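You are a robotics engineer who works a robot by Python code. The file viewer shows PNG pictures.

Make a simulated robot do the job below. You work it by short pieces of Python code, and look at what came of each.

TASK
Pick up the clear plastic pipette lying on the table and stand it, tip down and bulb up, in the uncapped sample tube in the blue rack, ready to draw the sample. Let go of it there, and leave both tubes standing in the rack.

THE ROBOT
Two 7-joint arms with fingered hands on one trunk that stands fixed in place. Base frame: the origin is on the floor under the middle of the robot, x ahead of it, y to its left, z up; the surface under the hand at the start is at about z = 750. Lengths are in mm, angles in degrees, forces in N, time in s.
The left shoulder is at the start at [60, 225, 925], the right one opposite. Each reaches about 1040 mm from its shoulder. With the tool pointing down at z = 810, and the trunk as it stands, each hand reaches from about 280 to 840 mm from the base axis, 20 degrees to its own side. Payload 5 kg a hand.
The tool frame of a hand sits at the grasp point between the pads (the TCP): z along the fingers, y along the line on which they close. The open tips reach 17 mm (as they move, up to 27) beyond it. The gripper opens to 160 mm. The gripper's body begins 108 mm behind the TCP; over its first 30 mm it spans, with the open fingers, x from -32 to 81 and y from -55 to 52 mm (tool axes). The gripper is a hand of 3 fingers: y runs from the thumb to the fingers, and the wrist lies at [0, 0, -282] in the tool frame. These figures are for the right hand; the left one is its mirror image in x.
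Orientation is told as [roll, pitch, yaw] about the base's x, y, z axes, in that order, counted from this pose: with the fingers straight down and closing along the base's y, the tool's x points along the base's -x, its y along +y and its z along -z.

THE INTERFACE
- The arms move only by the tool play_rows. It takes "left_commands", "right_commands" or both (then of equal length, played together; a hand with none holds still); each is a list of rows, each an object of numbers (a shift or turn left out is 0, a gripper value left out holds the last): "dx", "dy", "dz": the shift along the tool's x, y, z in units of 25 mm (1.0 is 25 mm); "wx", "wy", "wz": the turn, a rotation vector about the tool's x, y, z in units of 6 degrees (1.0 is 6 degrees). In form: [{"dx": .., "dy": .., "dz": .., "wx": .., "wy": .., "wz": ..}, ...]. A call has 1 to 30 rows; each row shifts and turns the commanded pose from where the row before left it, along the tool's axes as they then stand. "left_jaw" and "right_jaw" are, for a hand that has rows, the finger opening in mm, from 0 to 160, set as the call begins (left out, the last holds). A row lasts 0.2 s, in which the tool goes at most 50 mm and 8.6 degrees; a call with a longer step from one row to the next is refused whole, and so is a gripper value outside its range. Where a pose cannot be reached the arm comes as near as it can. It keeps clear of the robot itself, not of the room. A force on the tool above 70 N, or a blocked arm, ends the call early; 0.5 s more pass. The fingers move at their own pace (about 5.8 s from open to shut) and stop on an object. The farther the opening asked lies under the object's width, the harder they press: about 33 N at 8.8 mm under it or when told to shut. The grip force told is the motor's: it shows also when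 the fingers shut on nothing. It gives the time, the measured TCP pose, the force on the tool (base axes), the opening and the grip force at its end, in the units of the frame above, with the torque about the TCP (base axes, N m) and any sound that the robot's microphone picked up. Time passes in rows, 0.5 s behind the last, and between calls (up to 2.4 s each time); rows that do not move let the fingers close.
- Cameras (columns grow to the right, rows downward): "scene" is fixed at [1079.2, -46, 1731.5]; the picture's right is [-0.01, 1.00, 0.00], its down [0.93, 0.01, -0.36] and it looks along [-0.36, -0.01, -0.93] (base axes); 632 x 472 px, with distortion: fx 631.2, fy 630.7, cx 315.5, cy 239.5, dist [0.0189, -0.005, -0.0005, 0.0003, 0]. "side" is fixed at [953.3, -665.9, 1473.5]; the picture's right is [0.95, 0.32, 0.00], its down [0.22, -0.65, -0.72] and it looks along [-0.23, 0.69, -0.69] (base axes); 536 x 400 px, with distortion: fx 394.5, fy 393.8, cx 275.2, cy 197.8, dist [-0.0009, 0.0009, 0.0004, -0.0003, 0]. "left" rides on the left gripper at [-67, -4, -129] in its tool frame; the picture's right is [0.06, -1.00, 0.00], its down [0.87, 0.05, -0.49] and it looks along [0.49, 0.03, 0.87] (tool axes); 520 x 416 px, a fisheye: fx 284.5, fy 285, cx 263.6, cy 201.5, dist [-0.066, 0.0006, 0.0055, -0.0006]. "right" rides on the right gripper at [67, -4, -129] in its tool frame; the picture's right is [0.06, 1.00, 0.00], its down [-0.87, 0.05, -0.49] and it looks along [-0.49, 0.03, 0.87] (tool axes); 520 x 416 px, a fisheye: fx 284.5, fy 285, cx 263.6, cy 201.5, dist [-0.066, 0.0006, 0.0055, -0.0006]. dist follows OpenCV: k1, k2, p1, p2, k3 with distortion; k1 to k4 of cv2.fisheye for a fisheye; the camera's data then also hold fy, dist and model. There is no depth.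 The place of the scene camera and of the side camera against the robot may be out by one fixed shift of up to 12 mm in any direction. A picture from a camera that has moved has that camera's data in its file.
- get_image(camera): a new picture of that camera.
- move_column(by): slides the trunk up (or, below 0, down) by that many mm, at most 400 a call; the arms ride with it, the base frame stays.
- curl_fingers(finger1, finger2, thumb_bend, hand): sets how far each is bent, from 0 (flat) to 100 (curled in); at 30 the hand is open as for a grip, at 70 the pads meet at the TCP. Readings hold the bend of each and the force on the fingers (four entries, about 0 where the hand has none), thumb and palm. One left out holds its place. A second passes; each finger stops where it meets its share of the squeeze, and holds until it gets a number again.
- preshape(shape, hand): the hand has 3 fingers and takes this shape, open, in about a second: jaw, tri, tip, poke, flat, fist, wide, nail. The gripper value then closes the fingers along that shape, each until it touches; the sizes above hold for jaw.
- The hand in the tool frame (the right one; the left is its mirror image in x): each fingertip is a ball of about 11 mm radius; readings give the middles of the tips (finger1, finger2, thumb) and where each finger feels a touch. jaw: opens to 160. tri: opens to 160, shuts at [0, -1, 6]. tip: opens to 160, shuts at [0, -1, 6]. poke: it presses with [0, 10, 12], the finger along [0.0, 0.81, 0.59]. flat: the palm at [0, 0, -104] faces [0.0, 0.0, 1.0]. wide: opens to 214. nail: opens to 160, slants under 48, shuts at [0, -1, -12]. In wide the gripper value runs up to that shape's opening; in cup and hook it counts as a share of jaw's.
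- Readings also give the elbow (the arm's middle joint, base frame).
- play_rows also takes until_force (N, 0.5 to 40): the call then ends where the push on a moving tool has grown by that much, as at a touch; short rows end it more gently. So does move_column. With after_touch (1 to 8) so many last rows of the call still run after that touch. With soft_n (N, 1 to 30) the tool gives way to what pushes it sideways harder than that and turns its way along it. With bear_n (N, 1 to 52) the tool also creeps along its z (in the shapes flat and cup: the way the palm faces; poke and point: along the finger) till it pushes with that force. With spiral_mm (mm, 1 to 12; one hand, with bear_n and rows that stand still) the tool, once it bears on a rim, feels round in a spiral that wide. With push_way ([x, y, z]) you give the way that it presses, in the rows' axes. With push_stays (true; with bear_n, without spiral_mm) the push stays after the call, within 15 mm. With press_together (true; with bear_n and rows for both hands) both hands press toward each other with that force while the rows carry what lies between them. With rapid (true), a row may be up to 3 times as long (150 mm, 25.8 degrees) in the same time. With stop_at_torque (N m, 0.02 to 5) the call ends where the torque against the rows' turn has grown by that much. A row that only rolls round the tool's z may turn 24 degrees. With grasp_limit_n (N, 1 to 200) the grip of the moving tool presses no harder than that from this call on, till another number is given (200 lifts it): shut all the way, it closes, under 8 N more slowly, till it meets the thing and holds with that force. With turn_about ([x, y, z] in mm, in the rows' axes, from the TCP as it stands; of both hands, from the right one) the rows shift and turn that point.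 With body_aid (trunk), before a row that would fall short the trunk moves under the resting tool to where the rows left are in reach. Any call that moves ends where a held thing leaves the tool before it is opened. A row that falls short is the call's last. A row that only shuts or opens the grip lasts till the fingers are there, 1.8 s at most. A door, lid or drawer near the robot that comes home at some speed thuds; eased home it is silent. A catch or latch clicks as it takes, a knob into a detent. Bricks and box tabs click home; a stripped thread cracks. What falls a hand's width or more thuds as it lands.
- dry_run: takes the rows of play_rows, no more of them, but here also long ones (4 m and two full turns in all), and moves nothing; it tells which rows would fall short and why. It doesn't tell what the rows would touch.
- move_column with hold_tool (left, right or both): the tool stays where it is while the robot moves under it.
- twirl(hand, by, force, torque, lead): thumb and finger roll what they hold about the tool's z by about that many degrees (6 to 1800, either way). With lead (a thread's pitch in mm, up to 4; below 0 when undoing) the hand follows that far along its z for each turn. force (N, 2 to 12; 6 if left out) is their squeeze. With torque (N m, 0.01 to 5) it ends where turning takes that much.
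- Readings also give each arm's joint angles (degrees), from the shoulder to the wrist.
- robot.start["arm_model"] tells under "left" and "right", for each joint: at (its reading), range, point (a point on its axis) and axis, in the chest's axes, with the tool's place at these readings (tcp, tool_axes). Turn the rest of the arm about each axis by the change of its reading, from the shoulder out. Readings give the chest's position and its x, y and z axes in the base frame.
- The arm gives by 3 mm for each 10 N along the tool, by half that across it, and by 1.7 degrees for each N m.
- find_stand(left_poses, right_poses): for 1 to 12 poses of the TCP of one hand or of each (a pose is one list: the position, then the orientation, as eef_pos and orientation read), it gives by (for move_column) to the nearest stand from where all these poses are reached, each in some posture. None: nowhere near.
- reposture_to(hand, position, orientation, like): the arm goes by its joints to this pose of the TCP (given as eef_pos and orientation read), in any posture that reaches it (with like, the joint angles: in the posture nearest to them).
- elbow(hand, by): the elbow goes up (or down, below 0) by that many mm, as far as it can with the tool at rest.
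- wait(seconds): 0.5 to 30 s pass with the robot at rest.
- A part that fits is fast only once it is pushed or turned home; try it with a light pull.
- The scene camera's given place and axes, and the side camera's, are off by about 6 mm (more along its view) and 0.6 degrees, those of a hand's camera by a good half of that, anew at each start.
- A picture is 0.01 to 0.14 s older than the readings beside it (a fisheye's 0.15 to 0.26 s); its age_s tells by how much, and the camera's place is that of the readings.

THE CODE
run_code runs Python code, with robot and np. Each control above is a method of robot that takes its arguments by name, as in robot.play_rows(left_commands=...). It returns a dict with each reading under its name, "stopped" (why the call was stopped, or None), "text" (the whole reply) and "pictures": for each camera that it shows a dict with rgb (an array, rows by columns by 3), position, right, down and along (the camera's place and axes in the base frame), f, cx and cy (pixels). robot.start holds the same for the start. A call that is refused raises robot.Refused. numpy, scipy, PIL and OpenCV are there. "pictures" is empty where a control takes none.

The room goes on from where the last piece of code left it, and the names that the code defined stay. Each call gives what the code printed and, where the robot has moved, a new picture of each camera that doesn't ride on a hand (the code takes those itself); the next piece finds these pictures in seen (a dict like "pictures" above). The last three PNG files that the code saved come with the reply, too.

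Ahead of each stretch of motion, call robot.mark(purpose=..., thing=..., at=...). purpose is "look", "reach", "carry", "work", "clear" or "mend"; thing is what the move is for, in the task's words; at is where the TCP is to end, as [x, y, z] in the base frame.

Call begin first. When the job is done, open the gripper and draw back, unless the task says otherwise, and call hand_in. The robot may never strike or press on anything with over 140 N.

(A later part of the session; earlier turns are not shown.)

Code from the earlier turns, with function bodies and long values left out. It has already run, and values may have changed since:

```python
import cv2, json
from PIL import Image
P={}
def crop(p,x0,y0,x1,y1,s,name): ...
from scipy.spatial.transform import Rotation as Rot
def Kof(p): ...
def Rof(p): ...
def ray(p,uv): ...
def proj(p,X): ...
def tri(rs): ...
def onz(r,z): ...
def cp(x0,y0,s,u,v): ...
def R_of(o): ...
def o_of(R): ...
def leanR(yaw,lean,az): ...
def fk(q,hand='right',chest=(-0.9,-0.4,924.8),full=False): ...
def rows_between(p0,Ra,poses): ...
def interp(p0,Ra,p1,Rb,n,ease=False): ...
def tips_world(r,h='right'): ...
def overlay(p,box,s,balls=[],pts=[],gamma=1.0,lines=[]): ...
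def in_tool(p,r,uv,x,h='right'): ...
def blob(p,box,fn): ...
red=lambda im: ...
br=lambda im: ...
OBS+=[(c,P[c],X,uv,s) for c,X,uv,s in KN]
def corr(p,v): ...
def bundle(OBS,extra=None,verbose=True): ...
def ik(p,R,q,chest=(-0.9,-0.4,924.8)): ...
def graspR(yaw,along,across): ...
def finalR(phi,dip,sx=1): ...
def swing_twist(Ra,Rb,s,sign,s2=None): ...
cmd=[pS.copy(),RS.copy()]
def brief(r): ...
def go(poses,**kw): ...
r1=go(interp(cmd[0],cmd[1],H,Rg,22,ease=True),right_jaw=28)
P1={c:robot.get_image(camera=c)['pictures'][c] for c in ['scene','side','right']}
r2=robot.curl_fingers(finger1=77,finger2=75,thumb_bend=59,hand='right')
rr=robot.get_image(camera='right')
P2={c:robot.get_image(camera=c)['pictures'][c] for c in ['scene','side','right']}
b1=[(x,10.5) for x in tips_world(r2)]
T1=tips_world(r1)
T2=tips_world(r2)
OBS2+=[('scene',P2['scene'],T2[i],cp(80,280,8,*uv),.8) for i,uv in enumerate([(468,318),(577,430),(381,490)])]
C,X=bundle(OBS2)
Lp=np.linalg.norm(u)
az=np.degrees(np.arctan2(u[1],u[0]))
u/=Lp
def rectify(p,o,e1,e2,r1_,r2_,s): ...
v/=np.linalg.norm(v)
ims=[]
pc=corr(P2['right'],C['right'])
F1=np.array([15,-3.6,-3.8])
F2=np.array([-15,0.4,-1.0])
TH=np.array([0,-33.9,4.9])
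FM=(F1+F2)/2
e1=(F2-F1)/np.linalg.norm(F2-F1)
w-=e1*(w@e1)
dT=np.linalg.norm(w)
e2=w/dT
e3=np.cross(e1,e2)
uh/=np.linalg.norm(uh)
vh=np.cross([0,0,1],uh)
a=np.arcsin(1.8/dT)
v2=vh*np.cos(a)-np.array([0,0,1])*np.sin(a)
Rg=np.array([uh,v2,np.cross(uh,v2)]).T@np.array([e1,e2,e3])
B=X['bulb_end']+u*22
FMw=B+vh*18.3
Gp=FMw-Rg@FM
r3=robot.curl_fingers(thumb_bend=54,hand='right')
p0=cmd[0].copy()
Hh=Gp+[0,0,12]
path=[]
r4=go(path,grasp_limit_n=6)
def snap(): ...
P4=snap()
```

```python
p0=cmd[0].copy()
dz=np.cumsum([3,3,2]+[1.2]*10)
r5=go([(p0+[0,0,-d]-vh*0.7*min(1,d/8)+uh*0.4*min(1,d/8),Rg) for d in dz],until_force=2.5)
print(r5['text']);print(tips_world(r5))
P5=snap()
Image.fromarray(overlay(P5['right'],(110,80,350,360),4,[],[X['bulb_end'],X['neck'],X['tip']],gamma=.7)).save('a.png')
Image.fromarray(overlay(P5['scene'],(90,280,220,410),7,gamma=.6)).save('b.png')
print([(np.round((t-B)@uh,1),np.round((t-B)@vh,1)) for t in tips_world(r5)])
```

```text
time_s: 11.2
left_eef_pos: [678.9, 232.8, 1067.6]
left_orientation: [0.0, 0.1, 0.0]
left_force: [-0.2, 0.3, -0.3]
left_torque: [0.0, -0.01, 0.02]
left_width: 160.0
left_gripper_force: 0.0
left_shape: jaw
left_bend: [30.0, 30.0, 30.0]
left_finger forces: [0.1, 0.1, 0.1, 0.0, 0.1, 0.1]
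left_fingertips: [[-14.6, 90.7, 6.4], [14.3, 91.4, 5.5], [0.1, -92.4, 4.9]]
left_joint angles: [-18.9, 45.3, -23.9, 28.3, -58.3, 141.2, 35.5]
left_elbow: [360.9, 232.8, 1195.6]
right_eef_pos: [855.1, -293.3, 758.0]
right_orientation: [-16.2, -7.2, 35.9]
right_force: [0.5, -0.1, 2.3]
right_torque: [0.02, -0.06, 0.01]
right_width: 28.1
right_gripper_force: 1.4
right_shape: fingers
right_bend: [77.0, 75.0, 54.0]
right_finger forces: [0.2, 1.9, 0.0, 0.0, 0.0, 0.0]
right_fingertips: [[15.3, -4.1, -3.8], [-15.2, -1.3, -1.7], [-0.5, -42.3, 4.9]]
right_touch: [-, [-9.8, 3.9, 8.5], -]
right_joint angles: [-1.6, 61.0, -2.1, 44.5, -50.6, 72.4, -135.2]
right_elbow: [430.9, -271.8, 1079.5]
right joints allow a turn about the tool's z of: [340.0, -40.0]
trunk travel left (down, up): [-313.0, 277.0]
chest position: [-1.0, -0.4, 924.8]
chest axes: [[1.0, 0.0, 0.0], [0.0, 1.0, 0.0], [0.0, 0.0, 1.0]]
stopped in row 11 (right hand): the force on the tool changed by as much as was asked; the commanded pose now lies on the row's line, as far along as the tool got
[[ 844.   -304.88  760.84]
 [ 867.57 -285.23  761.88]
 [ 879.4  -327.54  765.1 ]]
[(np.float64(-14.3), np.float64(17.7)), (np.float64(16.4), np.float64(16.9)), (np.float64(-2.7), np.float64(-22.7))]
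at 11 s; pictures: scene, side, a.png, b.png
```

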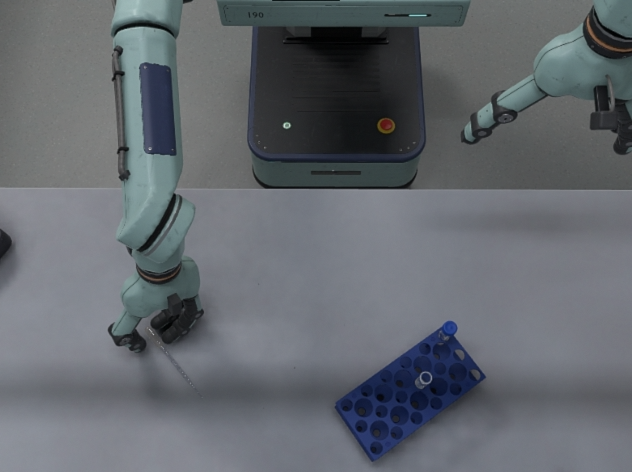

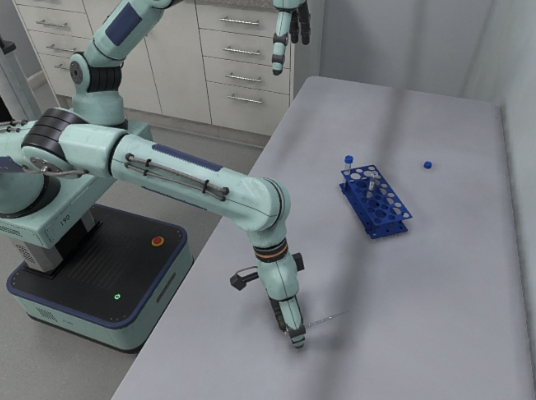

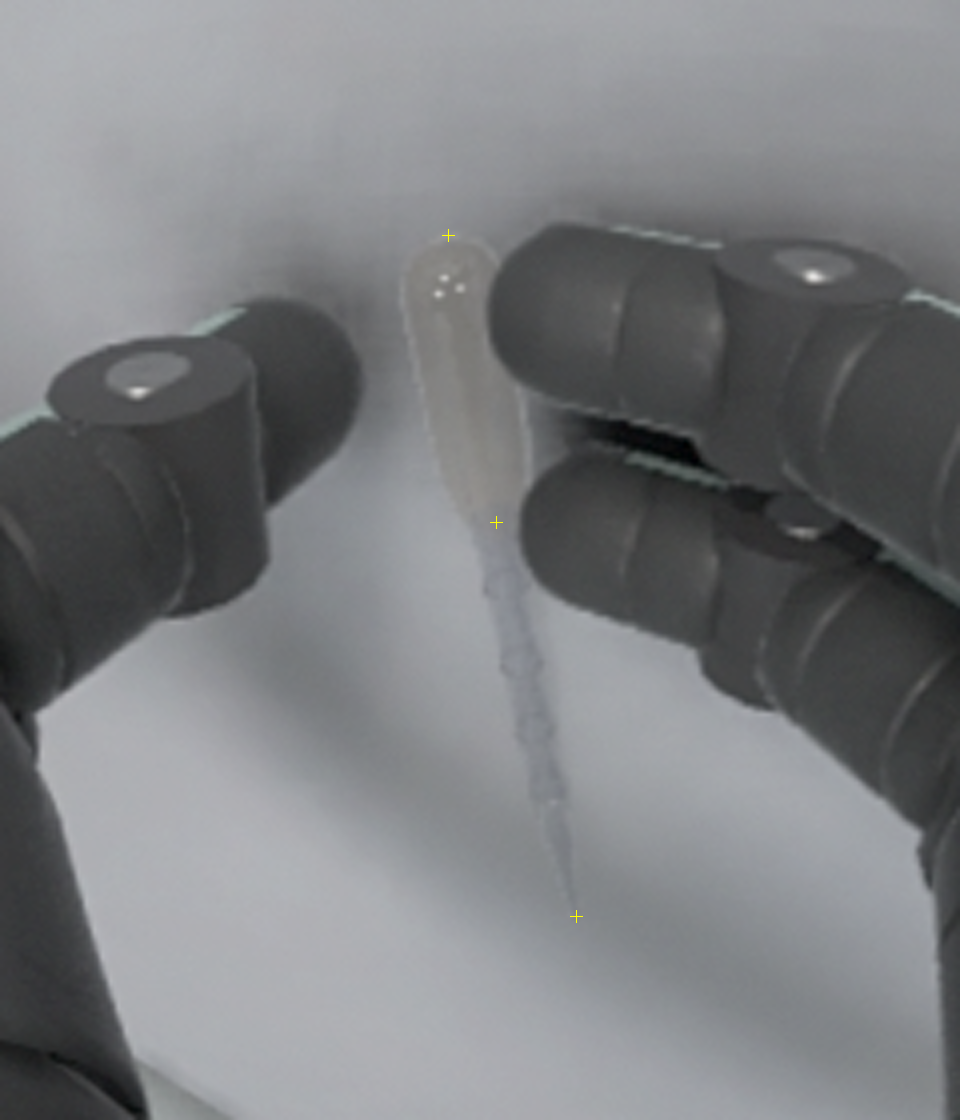

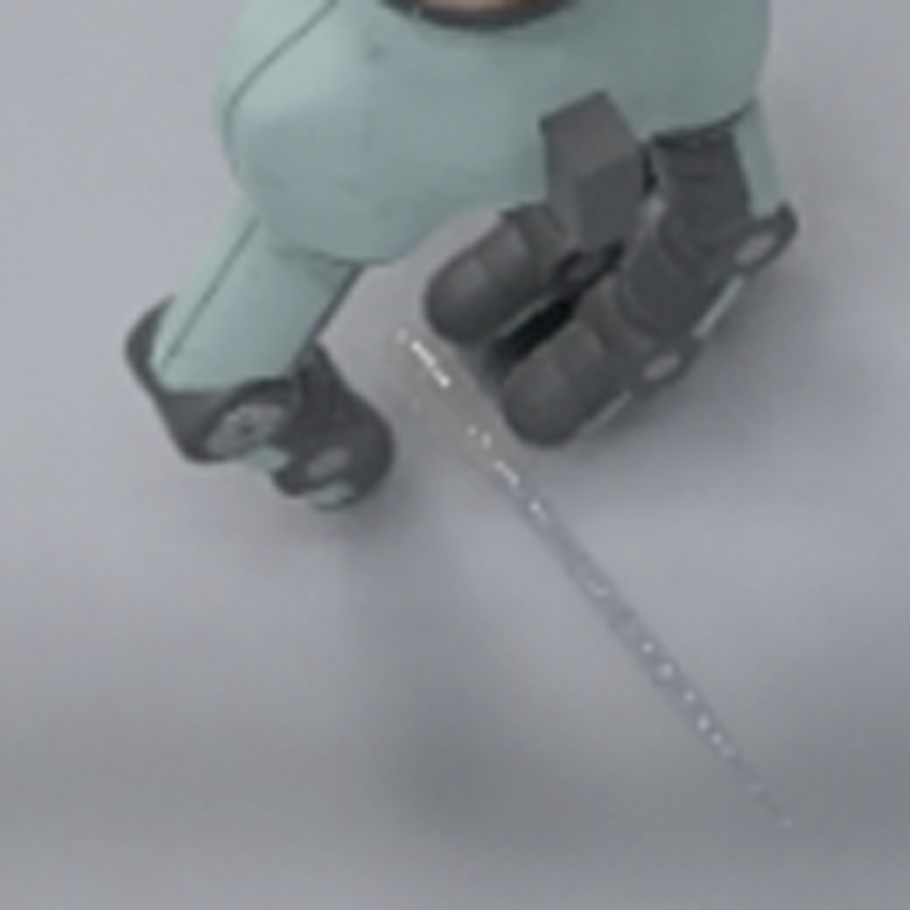

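```python
r6=robot.curl_fingers(thumb_bend=62,hand='right')
def brief(r):
    print('\n'.join(l for l in r['text'].split('\n') if not l.startswith(('left','chest axes','trunk'))))
brief(r6);print(tips_world(r6))
P6=snap()
Image.fromarray(overlay(P6['right'],(110,80,350,360),4,[],[X['bulb_end'],X['neck'],X['tip']],gamma=.7)).save('a.png')
Image.fromarray(overlay(P6['scene'],(90,280,220,410),7,gamma=.6)).save('b.png')
print([(np.round((t-B)@uh,1),np.round((t-B)@vh,1)) for t in tips_world(r6)])
```

```text
time_s: 12.5
right_eef_pos: [856.4, -294.0, 758.7]
right_orientation: [-16.4, -7.4, 35.9]
right_force: [0.3, -1.2, 4.4]
right_mean force: [0.15, -0.68, 2.24]
right_torque: [-0.13, -0.1, -0.06]
right_width: 20.0
right_gripper_force: 2.9
right_shape: fingers
right_bend: [77.0, 75.0, 60.0]
right_finger forces: [0.1, 0.1, 0.0, 0.0, 4.4, 0.0]
right_fingertips: [[15.5, -4.2, -5.1], [-15.0, -0.2, 0.1], [-0.3, -33.2, 6.0]]
right_touch: [-, -, [7.2, -36.3, 18.2]]
right_joint angles: [-1.7, 61.0, -2.2, 44.5, -50.8, 72.3, -135.1]
right_elbow: [430.9, -271.8, 1079.5]
chest position: [-1.1, -0.4, 924.9]
[[ 844.83 -305.57  762.73]
 [ 868.58 -285.45  760.59]
 [ 875.93 -321.27  762.33]]
[(np.float64(-14.1), np.float64(16.7)), (np.float64(17.0), np.float64(16.0)), (np.float64(-1.2), np.float64(-15.7))]
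at 13 s; pictures: scene, side, a.png, b.png
```

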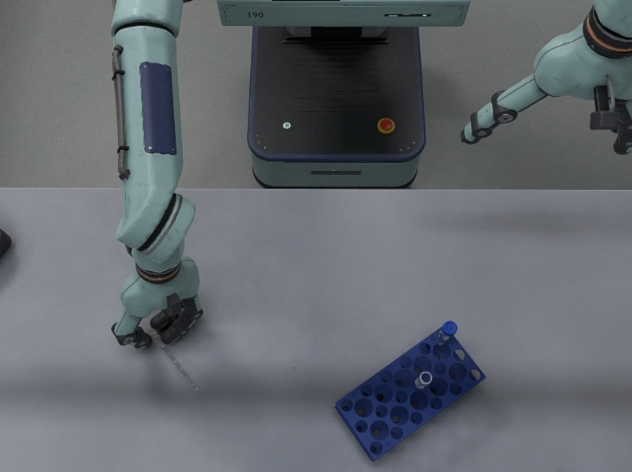

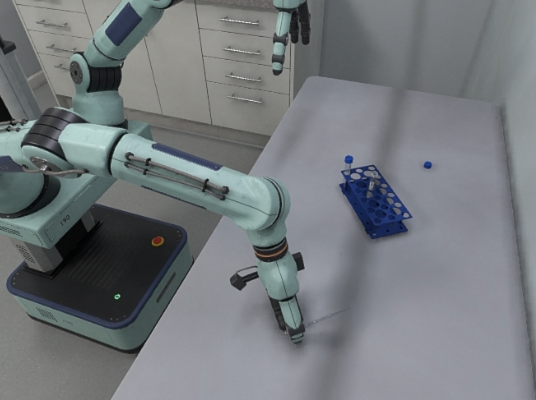

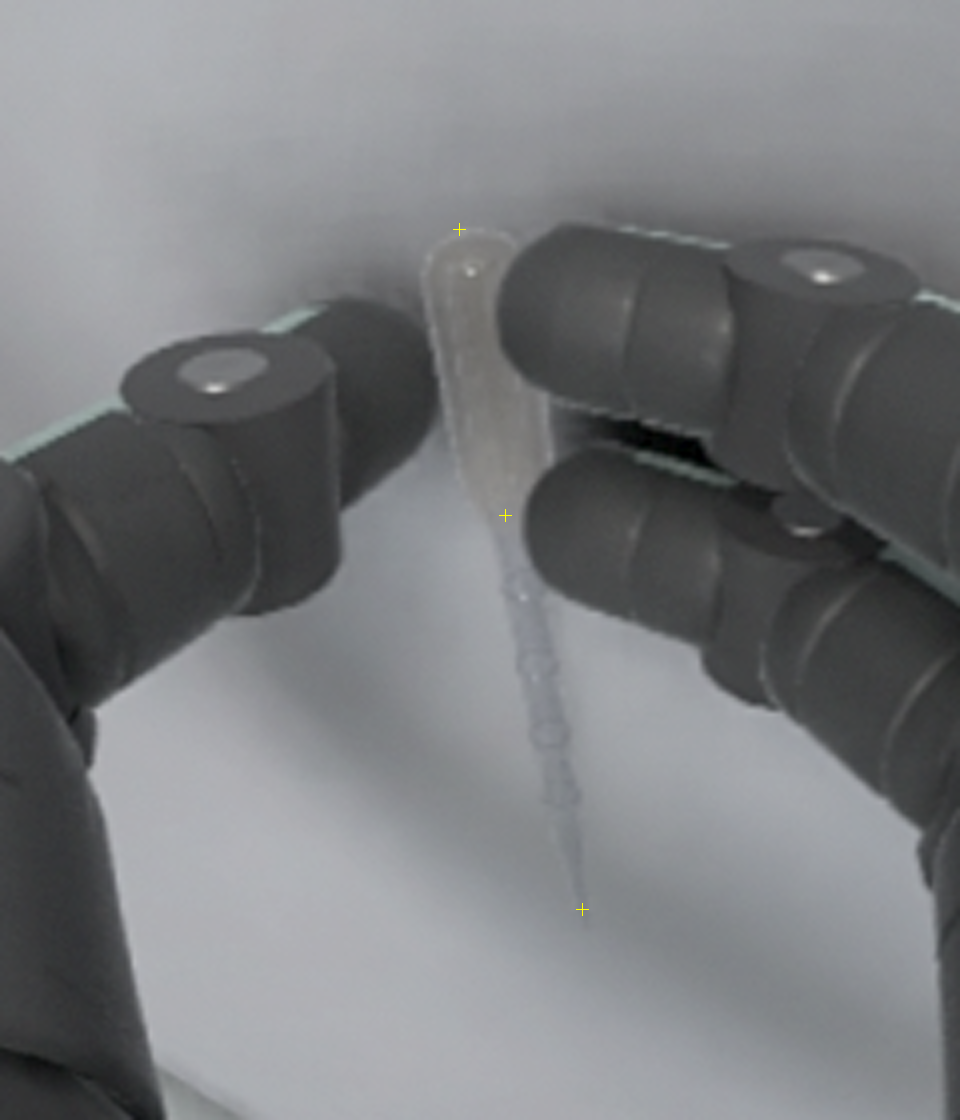

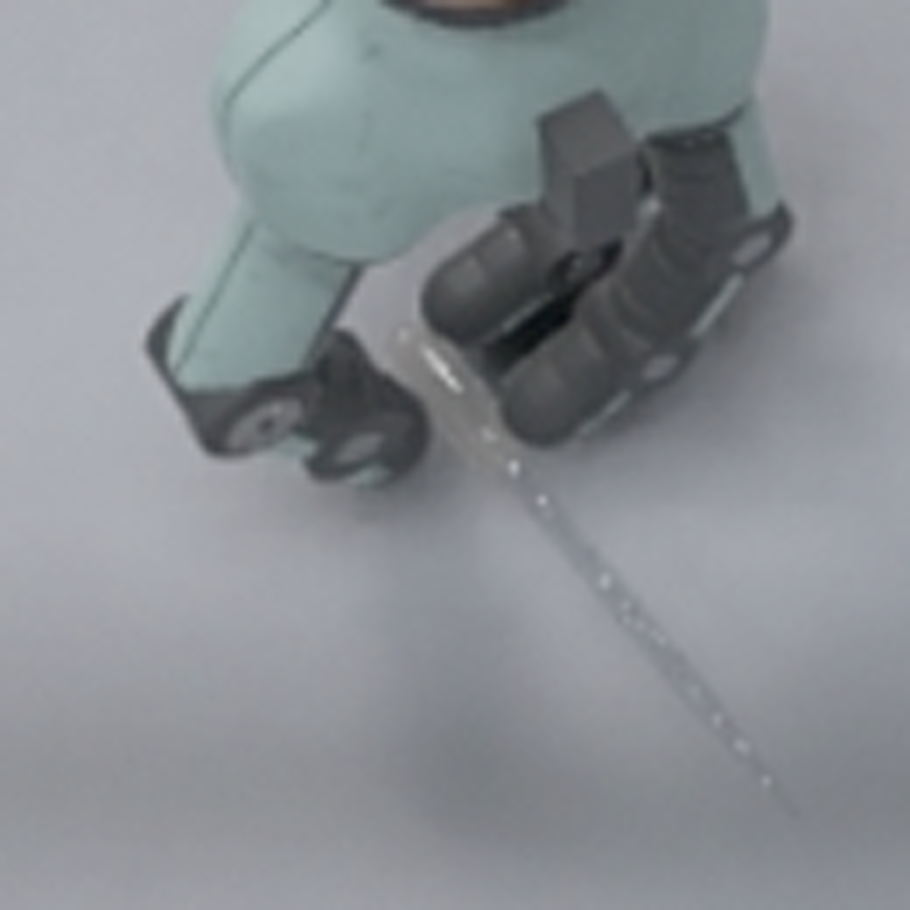

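```python
robot.mark(purpose='reach',thing='clear plastic pipette',at=[856,-294,759])
piv=cmd[0]+cmd[1]@FM
Q=Rot.from_rotvec(-uh*1.2,degrees=True).as_matrix()
Rn=Q@cmd[1];pn=piv+[0,0,0.9]-Rn@FM
print((pn+Rn@TH)-(cmd[0]+cmd[1]@TH))
r7=go(interp(cmd[0],cmd[1],pn,Rn,2)+[(pn,Rn)]*2)
brief(r7);print(tips_world(r7))
P7=snap()
Image.fromarray(overlay(P7['right'],(110,80,350,360),4,[],[X['bulb_end'],X['neck'],X['tip']],gamma=.7)).save('a.png')
Image.fromarray(overlay(P7['scene'],(90,280,220,410),7,gamma=.6)).save('b.png')
```

```text
[-0.03  0.04  1.59]
time_s: 13.8
right_eef_pos: [856.5, -295.6, 760.8]
right_orientation: [-17.4, -7.4, 36.2]
right_force: [-0.4, -0.8, 4.0]
right_mean force: [0.6, -0.66, 3.58]
right_torque: [-0.12, -0.04, -0.02]
right_width: 14.6
right_gripper_force: 5.3
right_shape: fingers
right_bend: [77.0, 75.0, 62.0]
right_finger forces: [2.5, 0.6, 0.0, 0.0, 6.9, 0.1]
right_fingertips: [[14.6, -3.9, -3.8], [-15.2, -0.6, -0.6], [-0.4, -27.5, 5.0]]
right_touch: [[9.2, -10.2, 6.2], [-15.9, -7.8, 4.7], [4.9, -24.6, 13.0]]
right_joint angles: [-2.1, 60.3, -2.6, 46.1, -51.1, 70.7, -133.5]
right_elbow: [431.1, -268.8, 1084.4]
right joints allow a turn about the tool's z of: [340.0, -40.0]
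chest position: [-1.1, -0.3, 924.8]
[[ 845.85 -306.6   763.67]
 [ 868.82 -287.07  763.5 ]
 [ 872.84 -318.01  764.28]]
at 14 s; pictures: scene, side, a.png, b.png
```

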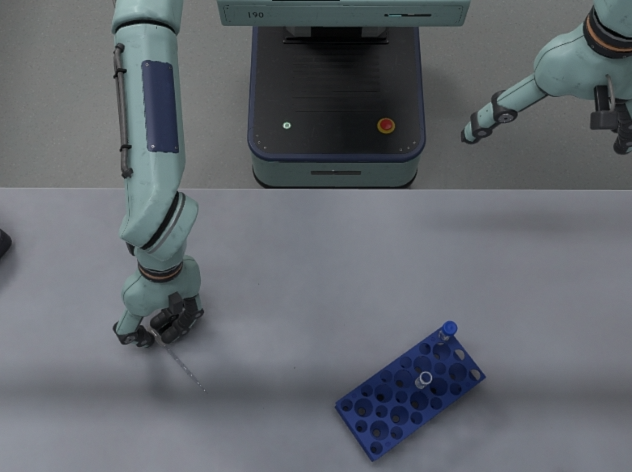

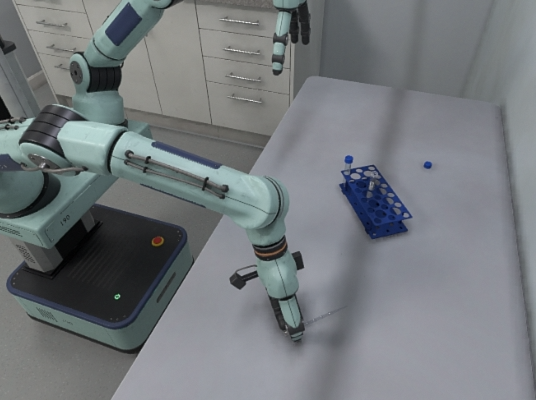

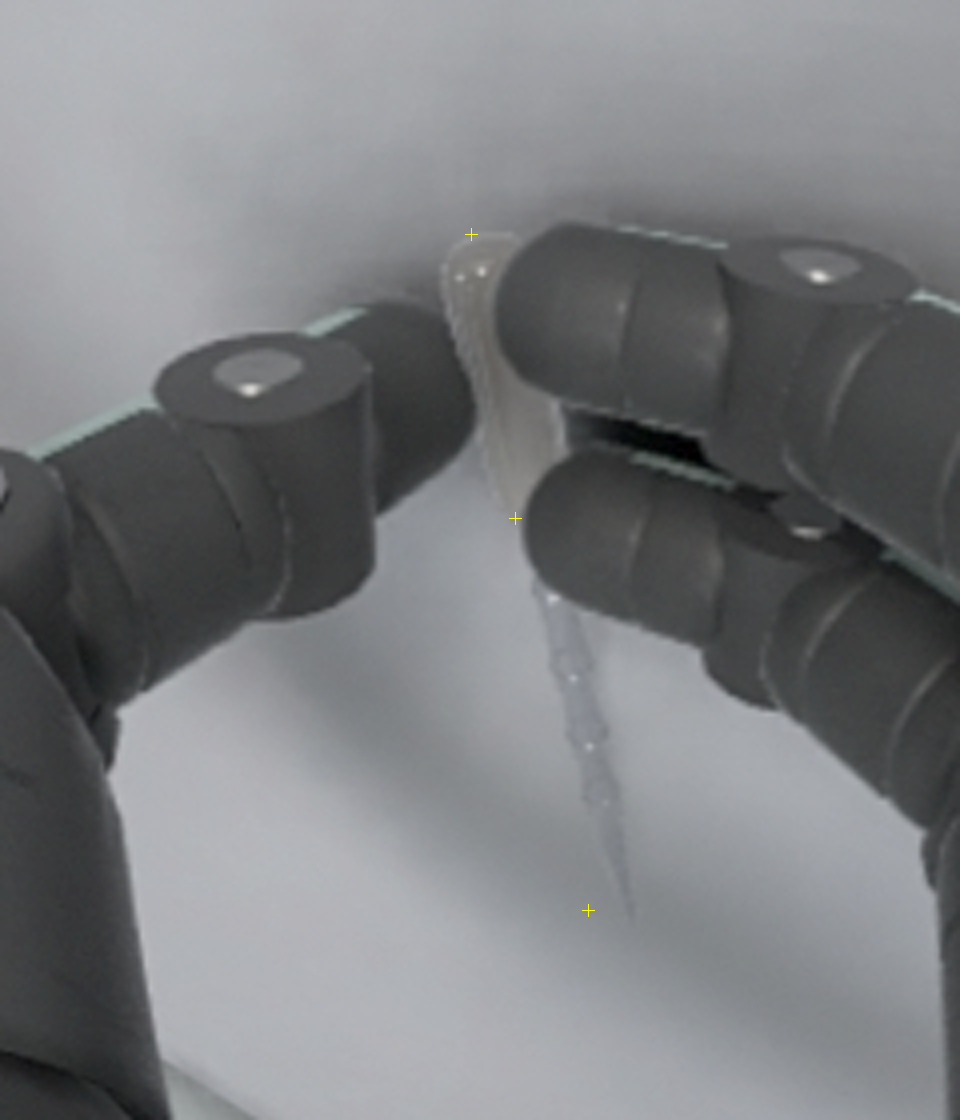

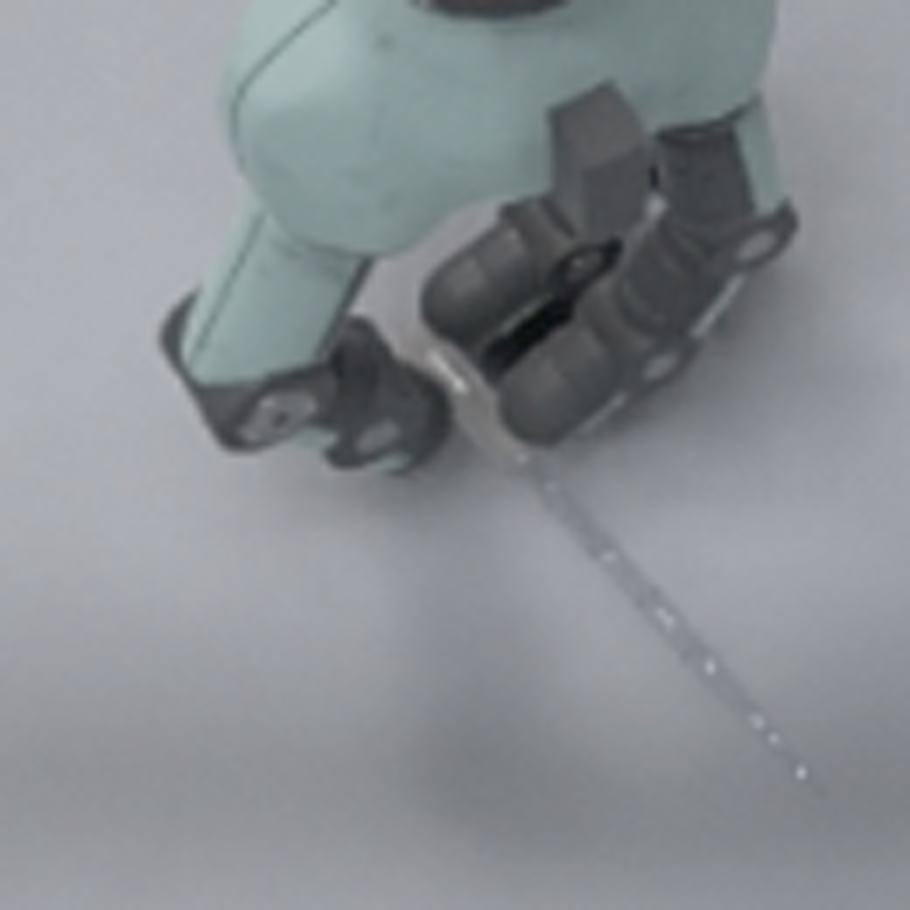

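```python
p0=cmd[0].copy()
robot.mark(purpose='carry',thing='clear plastic pipette',at=(p0+[0,0,12]).tolist())
r8=go([(p0+[0,0,d],cmd[1]) for d in (1.5,4,8,12)])
brief(r8);print(tips_world(r8))
P8=snap()
Image.fromarray(np.hstack([overlay(PP['right'],(170,110,310,340),4,gamma=.7) for PP in (P7,P8)])).save('a.png')
Image.fromarray(np.hstack([overlay(PP['side'],(275,290,365,355),7,gamma=.7) for PP in (P7,P8)])).save('b.png')
```

```text
time_s: 15.1
right_eef_pos: [855.0, -294.0, 769.7]
right_orientation: [-17.1, -7.4, 36.1]
right_force: [0.9, 0.6, 1.3]
right_torque: [-0.01, 0.0, 0.03]
right_width: 15.3
right_gripper_force: 2.4
right_shape: fingers
right_bend: [77.0, 75.0, 62.0]
right_finger forces: [1.8, 0.4, 0.0, 0.0, 2.1, 0.0]
right_fingertips: [[15.1, -3.9, -5.1], [-15.5, -0.1, -0.9], [-0.4, -27.5, 5.0]]
right_touch: [[9.6, -10.4, 5.9], [-14.2, -7.5, 5.4], [1.4, -17.9, 6.0]]
right_joint angles: [-2.4, 59.9, -2.6, 45.2, -51.1, 72.4, -134.8]
right_elbow: [426.9, -267.0, 1087.0]
right joints allow a turn about the tool's z of: [340.0, -40.0]
chest position: [-0.8, -0.4, 924.8]
[[ 843.59 -305.08  773.73]
 [ 867.23 -284.87  772.58]
 [ 871.33 -316.44  773.03]]
at 15 s; pictures: scene, side, a.png, b.png
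```

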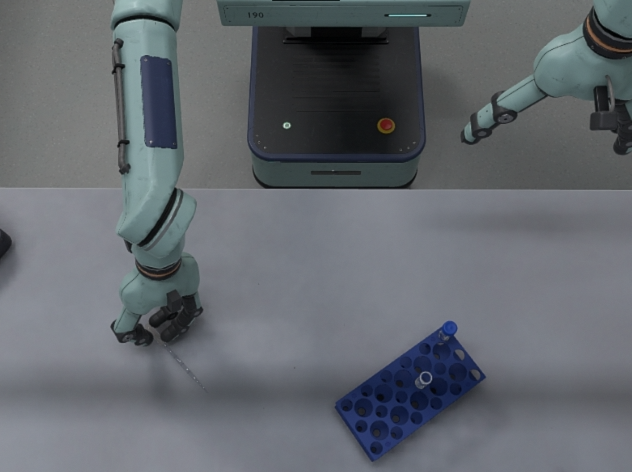

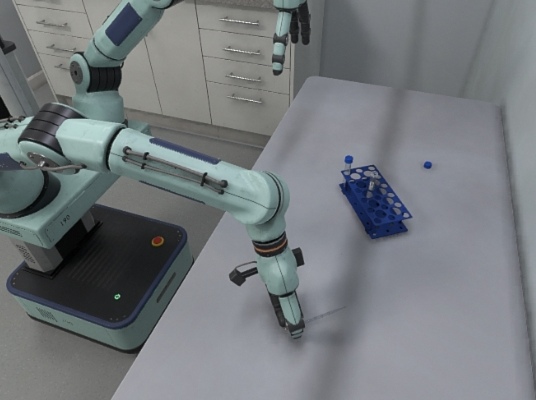

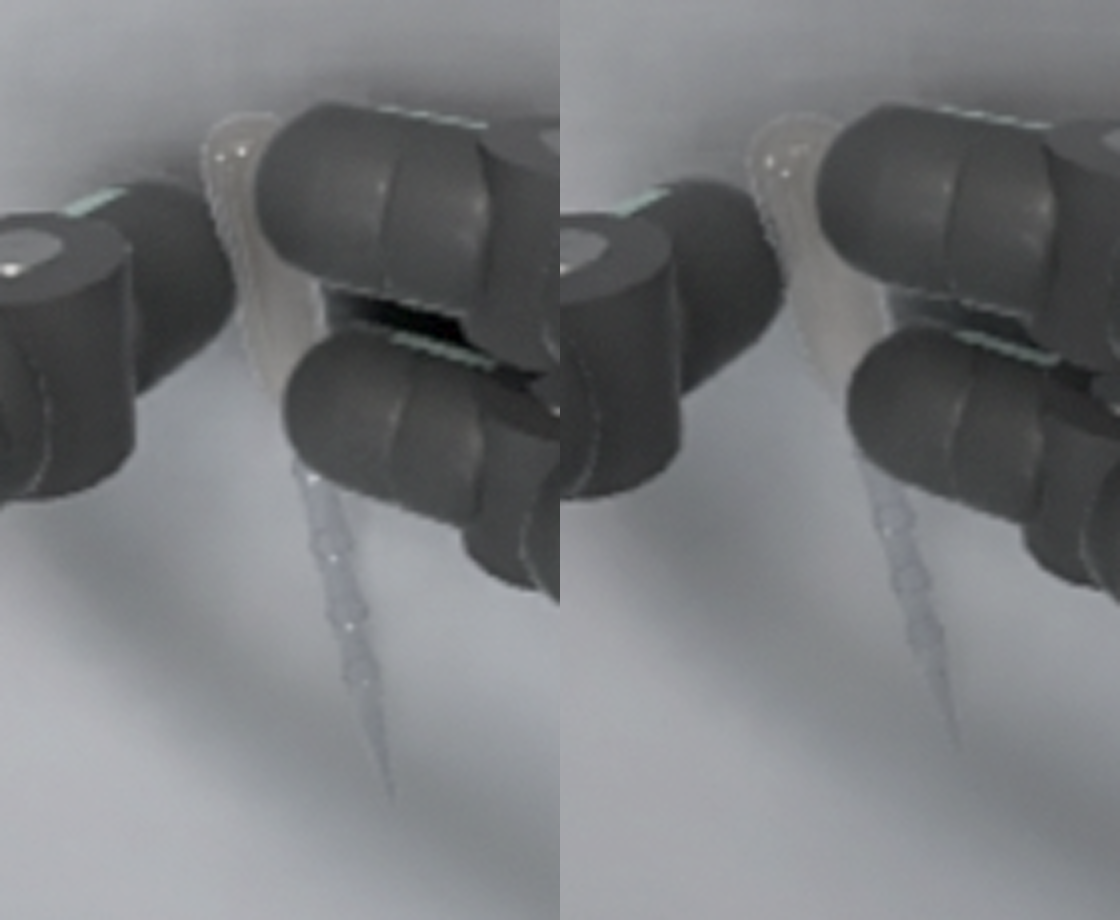

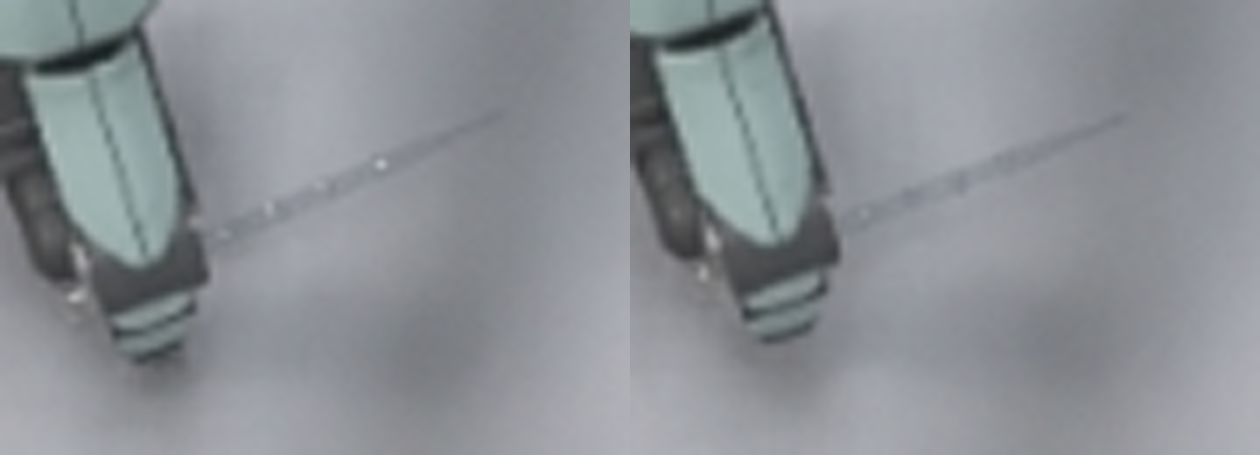

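```python
def enh(p,box,s,k=4):
    x0,y0,x1,y1=box;im=p['rgb'][y0:y1,x0:x1].astype(float);m=np.median(im.reshape(-1,3),axis=0)
    im=np.clip(150+(im-m)*k,0,255).astype(np.uint8)
    return cv2.resize(im,None,fx=s,fy=s,interpolation=cv2.INTER_CUBIC)
P9=snap()
Image.fromarray(np.hstack([enh(PP['right'],(195,125,295,325),4,2.2) for PP in (P7,P8,P9)])).save('a.png')
Image.fromarray(np.hstack([enh(PP['side'],(275,290,365,355),7,3) for PP in (P7,P9)])).save('b.png')
Image.fromarray(np.hstack([enh(PP['scene'],(130,305,220,400),7,3) for PP in (P7,P9)])).save('c.png')
print(robot.get_image(camera='right')['text'])
```

```text
taken
at 15 s; pictures: a.png, b.png, c.png
```

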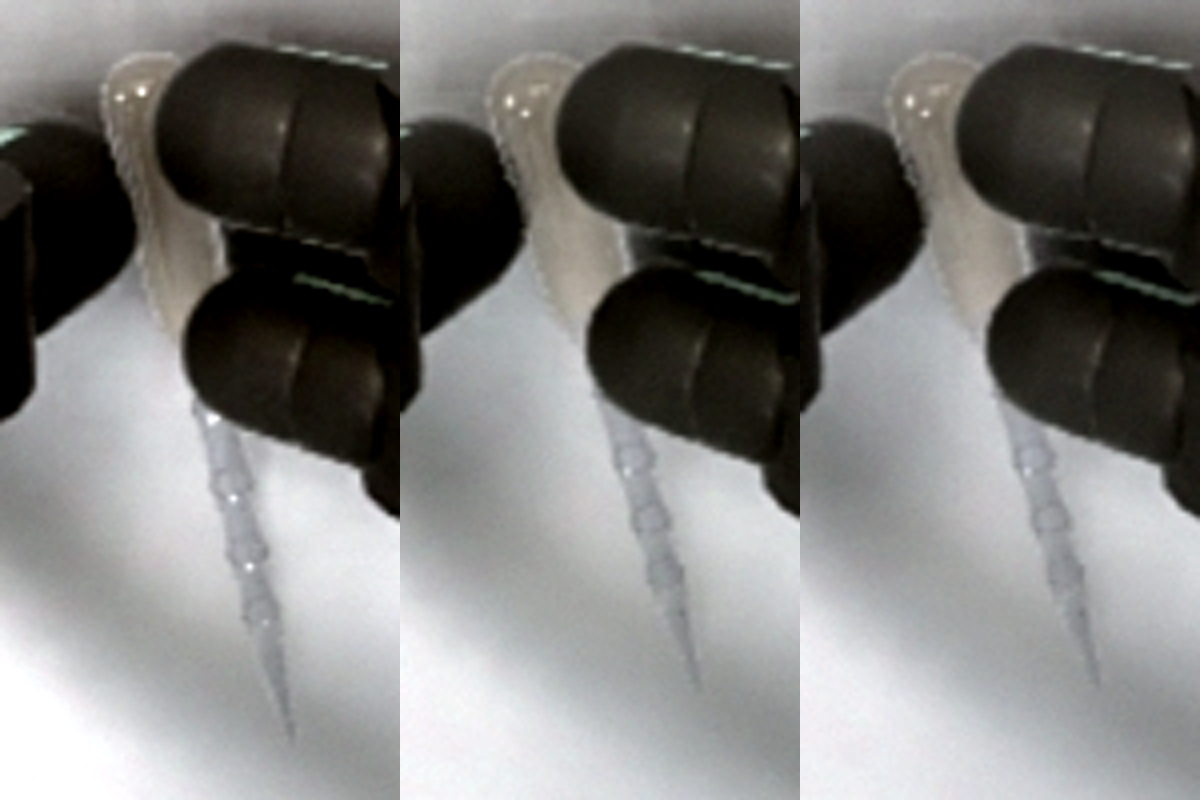

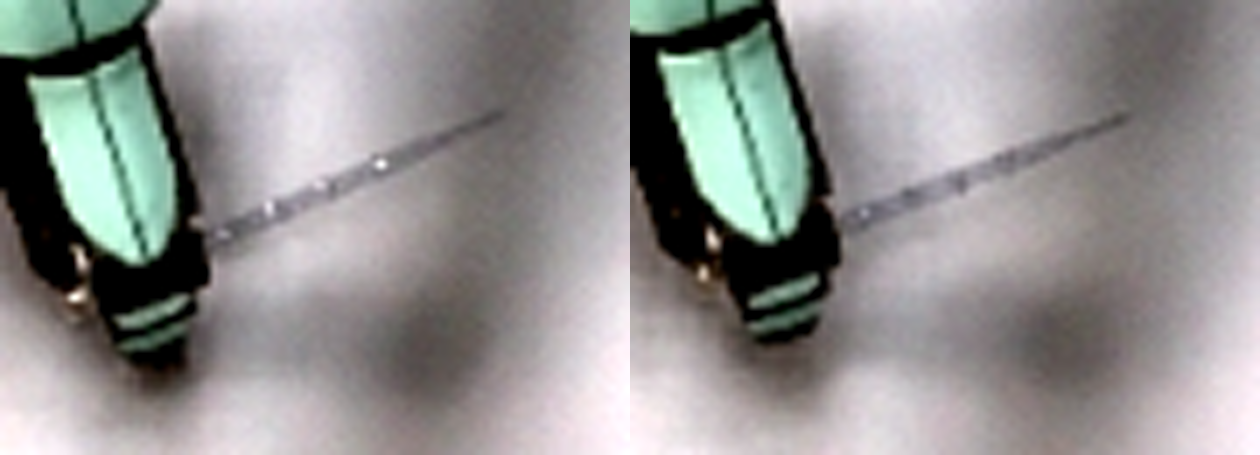

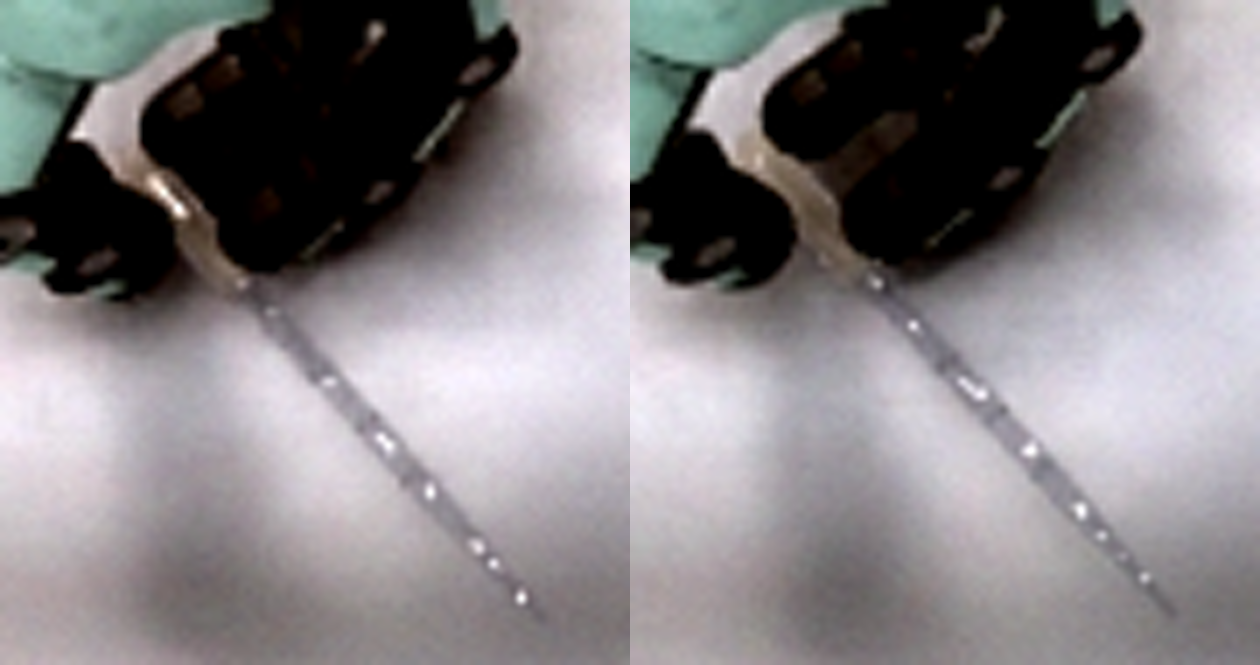

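```python
def uncorr(q,v):
    p=dict(q);R=Rof(q)@Rot.from_rotvec(v[3:],degrees=True).as_matrix().T;p['position']=np.array(q['position'])-R@v[:3];p['right'],p['down'],p['along']=R.T;return p
RAW={n:{c:uncorr(PP[c],C[c]) for c in PP} for n,PP in dict(p4=P4,p5=P5,p6=P6,p7=P7,p9=P9).items()}
OBS3=OBS2+[('right',RAW['p4']['right'],'bulb_end',cp(110,80,4,496,189),.7),('right',RAW['p4']['right'],'tip',cp(110,80,4,600,865),.9),
('right',RAW['p5']['right'],'bulb_end',cp(110,80,4,444,236),.7),('right',RAW['p5']['right'],'tip',cp(110,80,4,576,918),.9),('right',RAW['p5']['right'],'neck',cp(110,80,4,496,520),1.2)]
for n,h,sc,sd in [('p7',(293,745),(548,622),(506,114)),('p9',(300,691),(548,617),(501,117))]:
    OBS3+=[('right',RAW[n]['right'],'tip'+n,cp(195,125,4,*h),.7),('scene',RAW[n]['scene'],'tip'+n,cp(130,305,7,*sc),.6),('side',RAW[n]['side'],'tip'+n,cp(275,290,7,*sd),.5)]
C,X3=bundle(OBS3)
def to_tool(r,Xw): return R_of(r['right_orientation']).T@(Xw-np.array(r['right_eef_pos']))
Lp=np.linalg.norm(X3['tip']-X3['bulb_end'])
for n,r,uv in [('p7',r7,(151,100)),('p9',r8,(135,102))]:
    o,d=ray(corr(RAW[n]['right'],C['right']),cp(195,125,4,*uv))
    # plane of the stem in the side camera
    a_,b_={'p7':((215,238),(506,114)),'p9':((215,221),(501,117))}[n]
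    ps=corr(RAW[n]['side'],C['side']);o2,d1=ray(ps,cp(275,290,7,*a_));_,d2=ray(ps,cp(275,290,7,*b_));nn=np.cross(d1,d2)
    T=X3['tip'+n];Bc=o+d*((T-o)@nn)/(d@nn)
    print(n,'cap centre',Bc,'tip',T,np.linalg.norm(T-Bc)+5.8,'tool',to_tool(r,Bc),to_tool(r,T))
    ax=(T-Bc)/np.linalg.norm(T-Bc)
    for t in tips_world(r):
        w=t-Bc;s=w@ax;w=w-s*ax;print('   s',round(s+5.8,1),'dist',round(np.linalg.norm(w),1),'angle',round(np.degrees(np.arcsin(w[2]/np.linalg.norm(w)))))
```

```text
rms 0.6405987011456379 max 1.8420512038571246
scene [ -2.98   0.7  -16.8    0.35   0.05   0.52]
side [  2.89   0.83 -11.87  -0.34  -0.35   0.09]
right [-0.82  2.61  6.02 -0.51 -0.06  0.13]
left [ 2.17 -1.   -0.48  0.3   0.28 -0.06]
bulb_end [ 849.93 -323.32  759.53] [0.55 0.37 0.89]
c1 [972.67 -23.1  805.73] [0.94 1.07 1.76]
c2 [1051.4    29.92  805.9 ] [0.99 1.12 1.66]
c3 [933.85 198.14 805.81] [1.18 1.51 1.83]
cap [871.45 140.93 855.5 ] [1.17 1.51 2.66]
estop [173.75 129.8  273.05] [5.19 3.25 7.76]
led [ 174.53 -137.6   266.55] [4.83 2.51 7.25]
mouth [942.75 102.07 853.02] [1.06 1.38 2.56]
neck [ 882.44 -294.81  758.11] [0.65 0.48 0.89]
tip [ 960.14 -225.59  754.6 ] [0.76 0.59 0.9 ]
tipp7 [ 953.75 -218.01  755.2 ] [0.79 0.66 0.96]
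tipp9 [ 952.87 -219.68  753.33] [0.79 0.66 0.99]
p7 cap centre [ 851.91 -317.73  761.44] tip [ 953.75 -218.01  755.2 ] 148.4646966419863 tool [ 16.55 -15.29   1.86] [-122.54   11.39   19.03]
   s 9.2 dist 12.4 angle 11
   s 39.2 dist 10.7 angle 19
   s 20.4 dist 15.2 angle 13
p9 cap centre [ 851.34 -318.59  774.22] tip [ 952.87 -219.68  753.33] 149.07100183229193 tool [ 16.72 -18.9   -1.22] [-119.73   11.71   29.94]
   s 9.7 dist 15.1 angle 0
   s 40.6 dist 13.5 angle 15
   s 21.6 dist 12.5 angle 5
at 15 s; pictures: none, as the robot has not moved
```

```python
robot.mark(purpose='carry',thing='clear plastic pipette',at=cmd[0].tolist())
r10=robot.curl_fingers(thumb_bend=64,hand='right')
brief(r10)
P10=snap()
Image.fromarray(np.hstack([enh(PP['right'],(195,125,295,325),4,2.2) for PP in (P9,P10)])).save('a.png')
Image.fromarray(np.hstack([enh(PP['side'],(275,290,365,355),7,3) for PP in (P9,P10)])).save('b.png')
Image.fromarray(np.hstack([enh(PP['scene'],(130,305,220,400),7,3) for PP in (P9,P10)])).save('c.png')
```

```text
time_s: 16.0
right_eef_pos: [855.0, -294.1, 769.6]
right_orientation: [-17.1, -7.4, 36.1]
right_force: [-0.7, 0.1, 0.4]
right_mean force: [-0.24, 0.0, 0.02]
right_torque: [0.06, -0.01, 0.02]
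right_width: 14.7
right_gripper_force: 4.1
right_shape: fingers
right_bend: [76.0, 75.0, 64.0]
right_finger forces: [2.9, 1.1, 0.0, 0.0, 3.7, 0.0]
right_fingertips: [[14.6, -2.6, -3.9], [-15.0, 0.5, -1.6], [-0.1, -25.9, 5.5]]
right_touch: [[9.0, -7.9, 6.8], [-19.7, -4.9, 11.1], [1.7, -17.1, 6.0]]
right_joint angles: [-2.3, 59.9, -2.6, 45.2, -51.1, 72.4, -134.8]
right_elbow: [426.9, -267.0, 1087.0]
chest position: [-0.9, -0.4, 924.8]
at 16 s; pictures: scene, side, a.png, b.png, c.png
```

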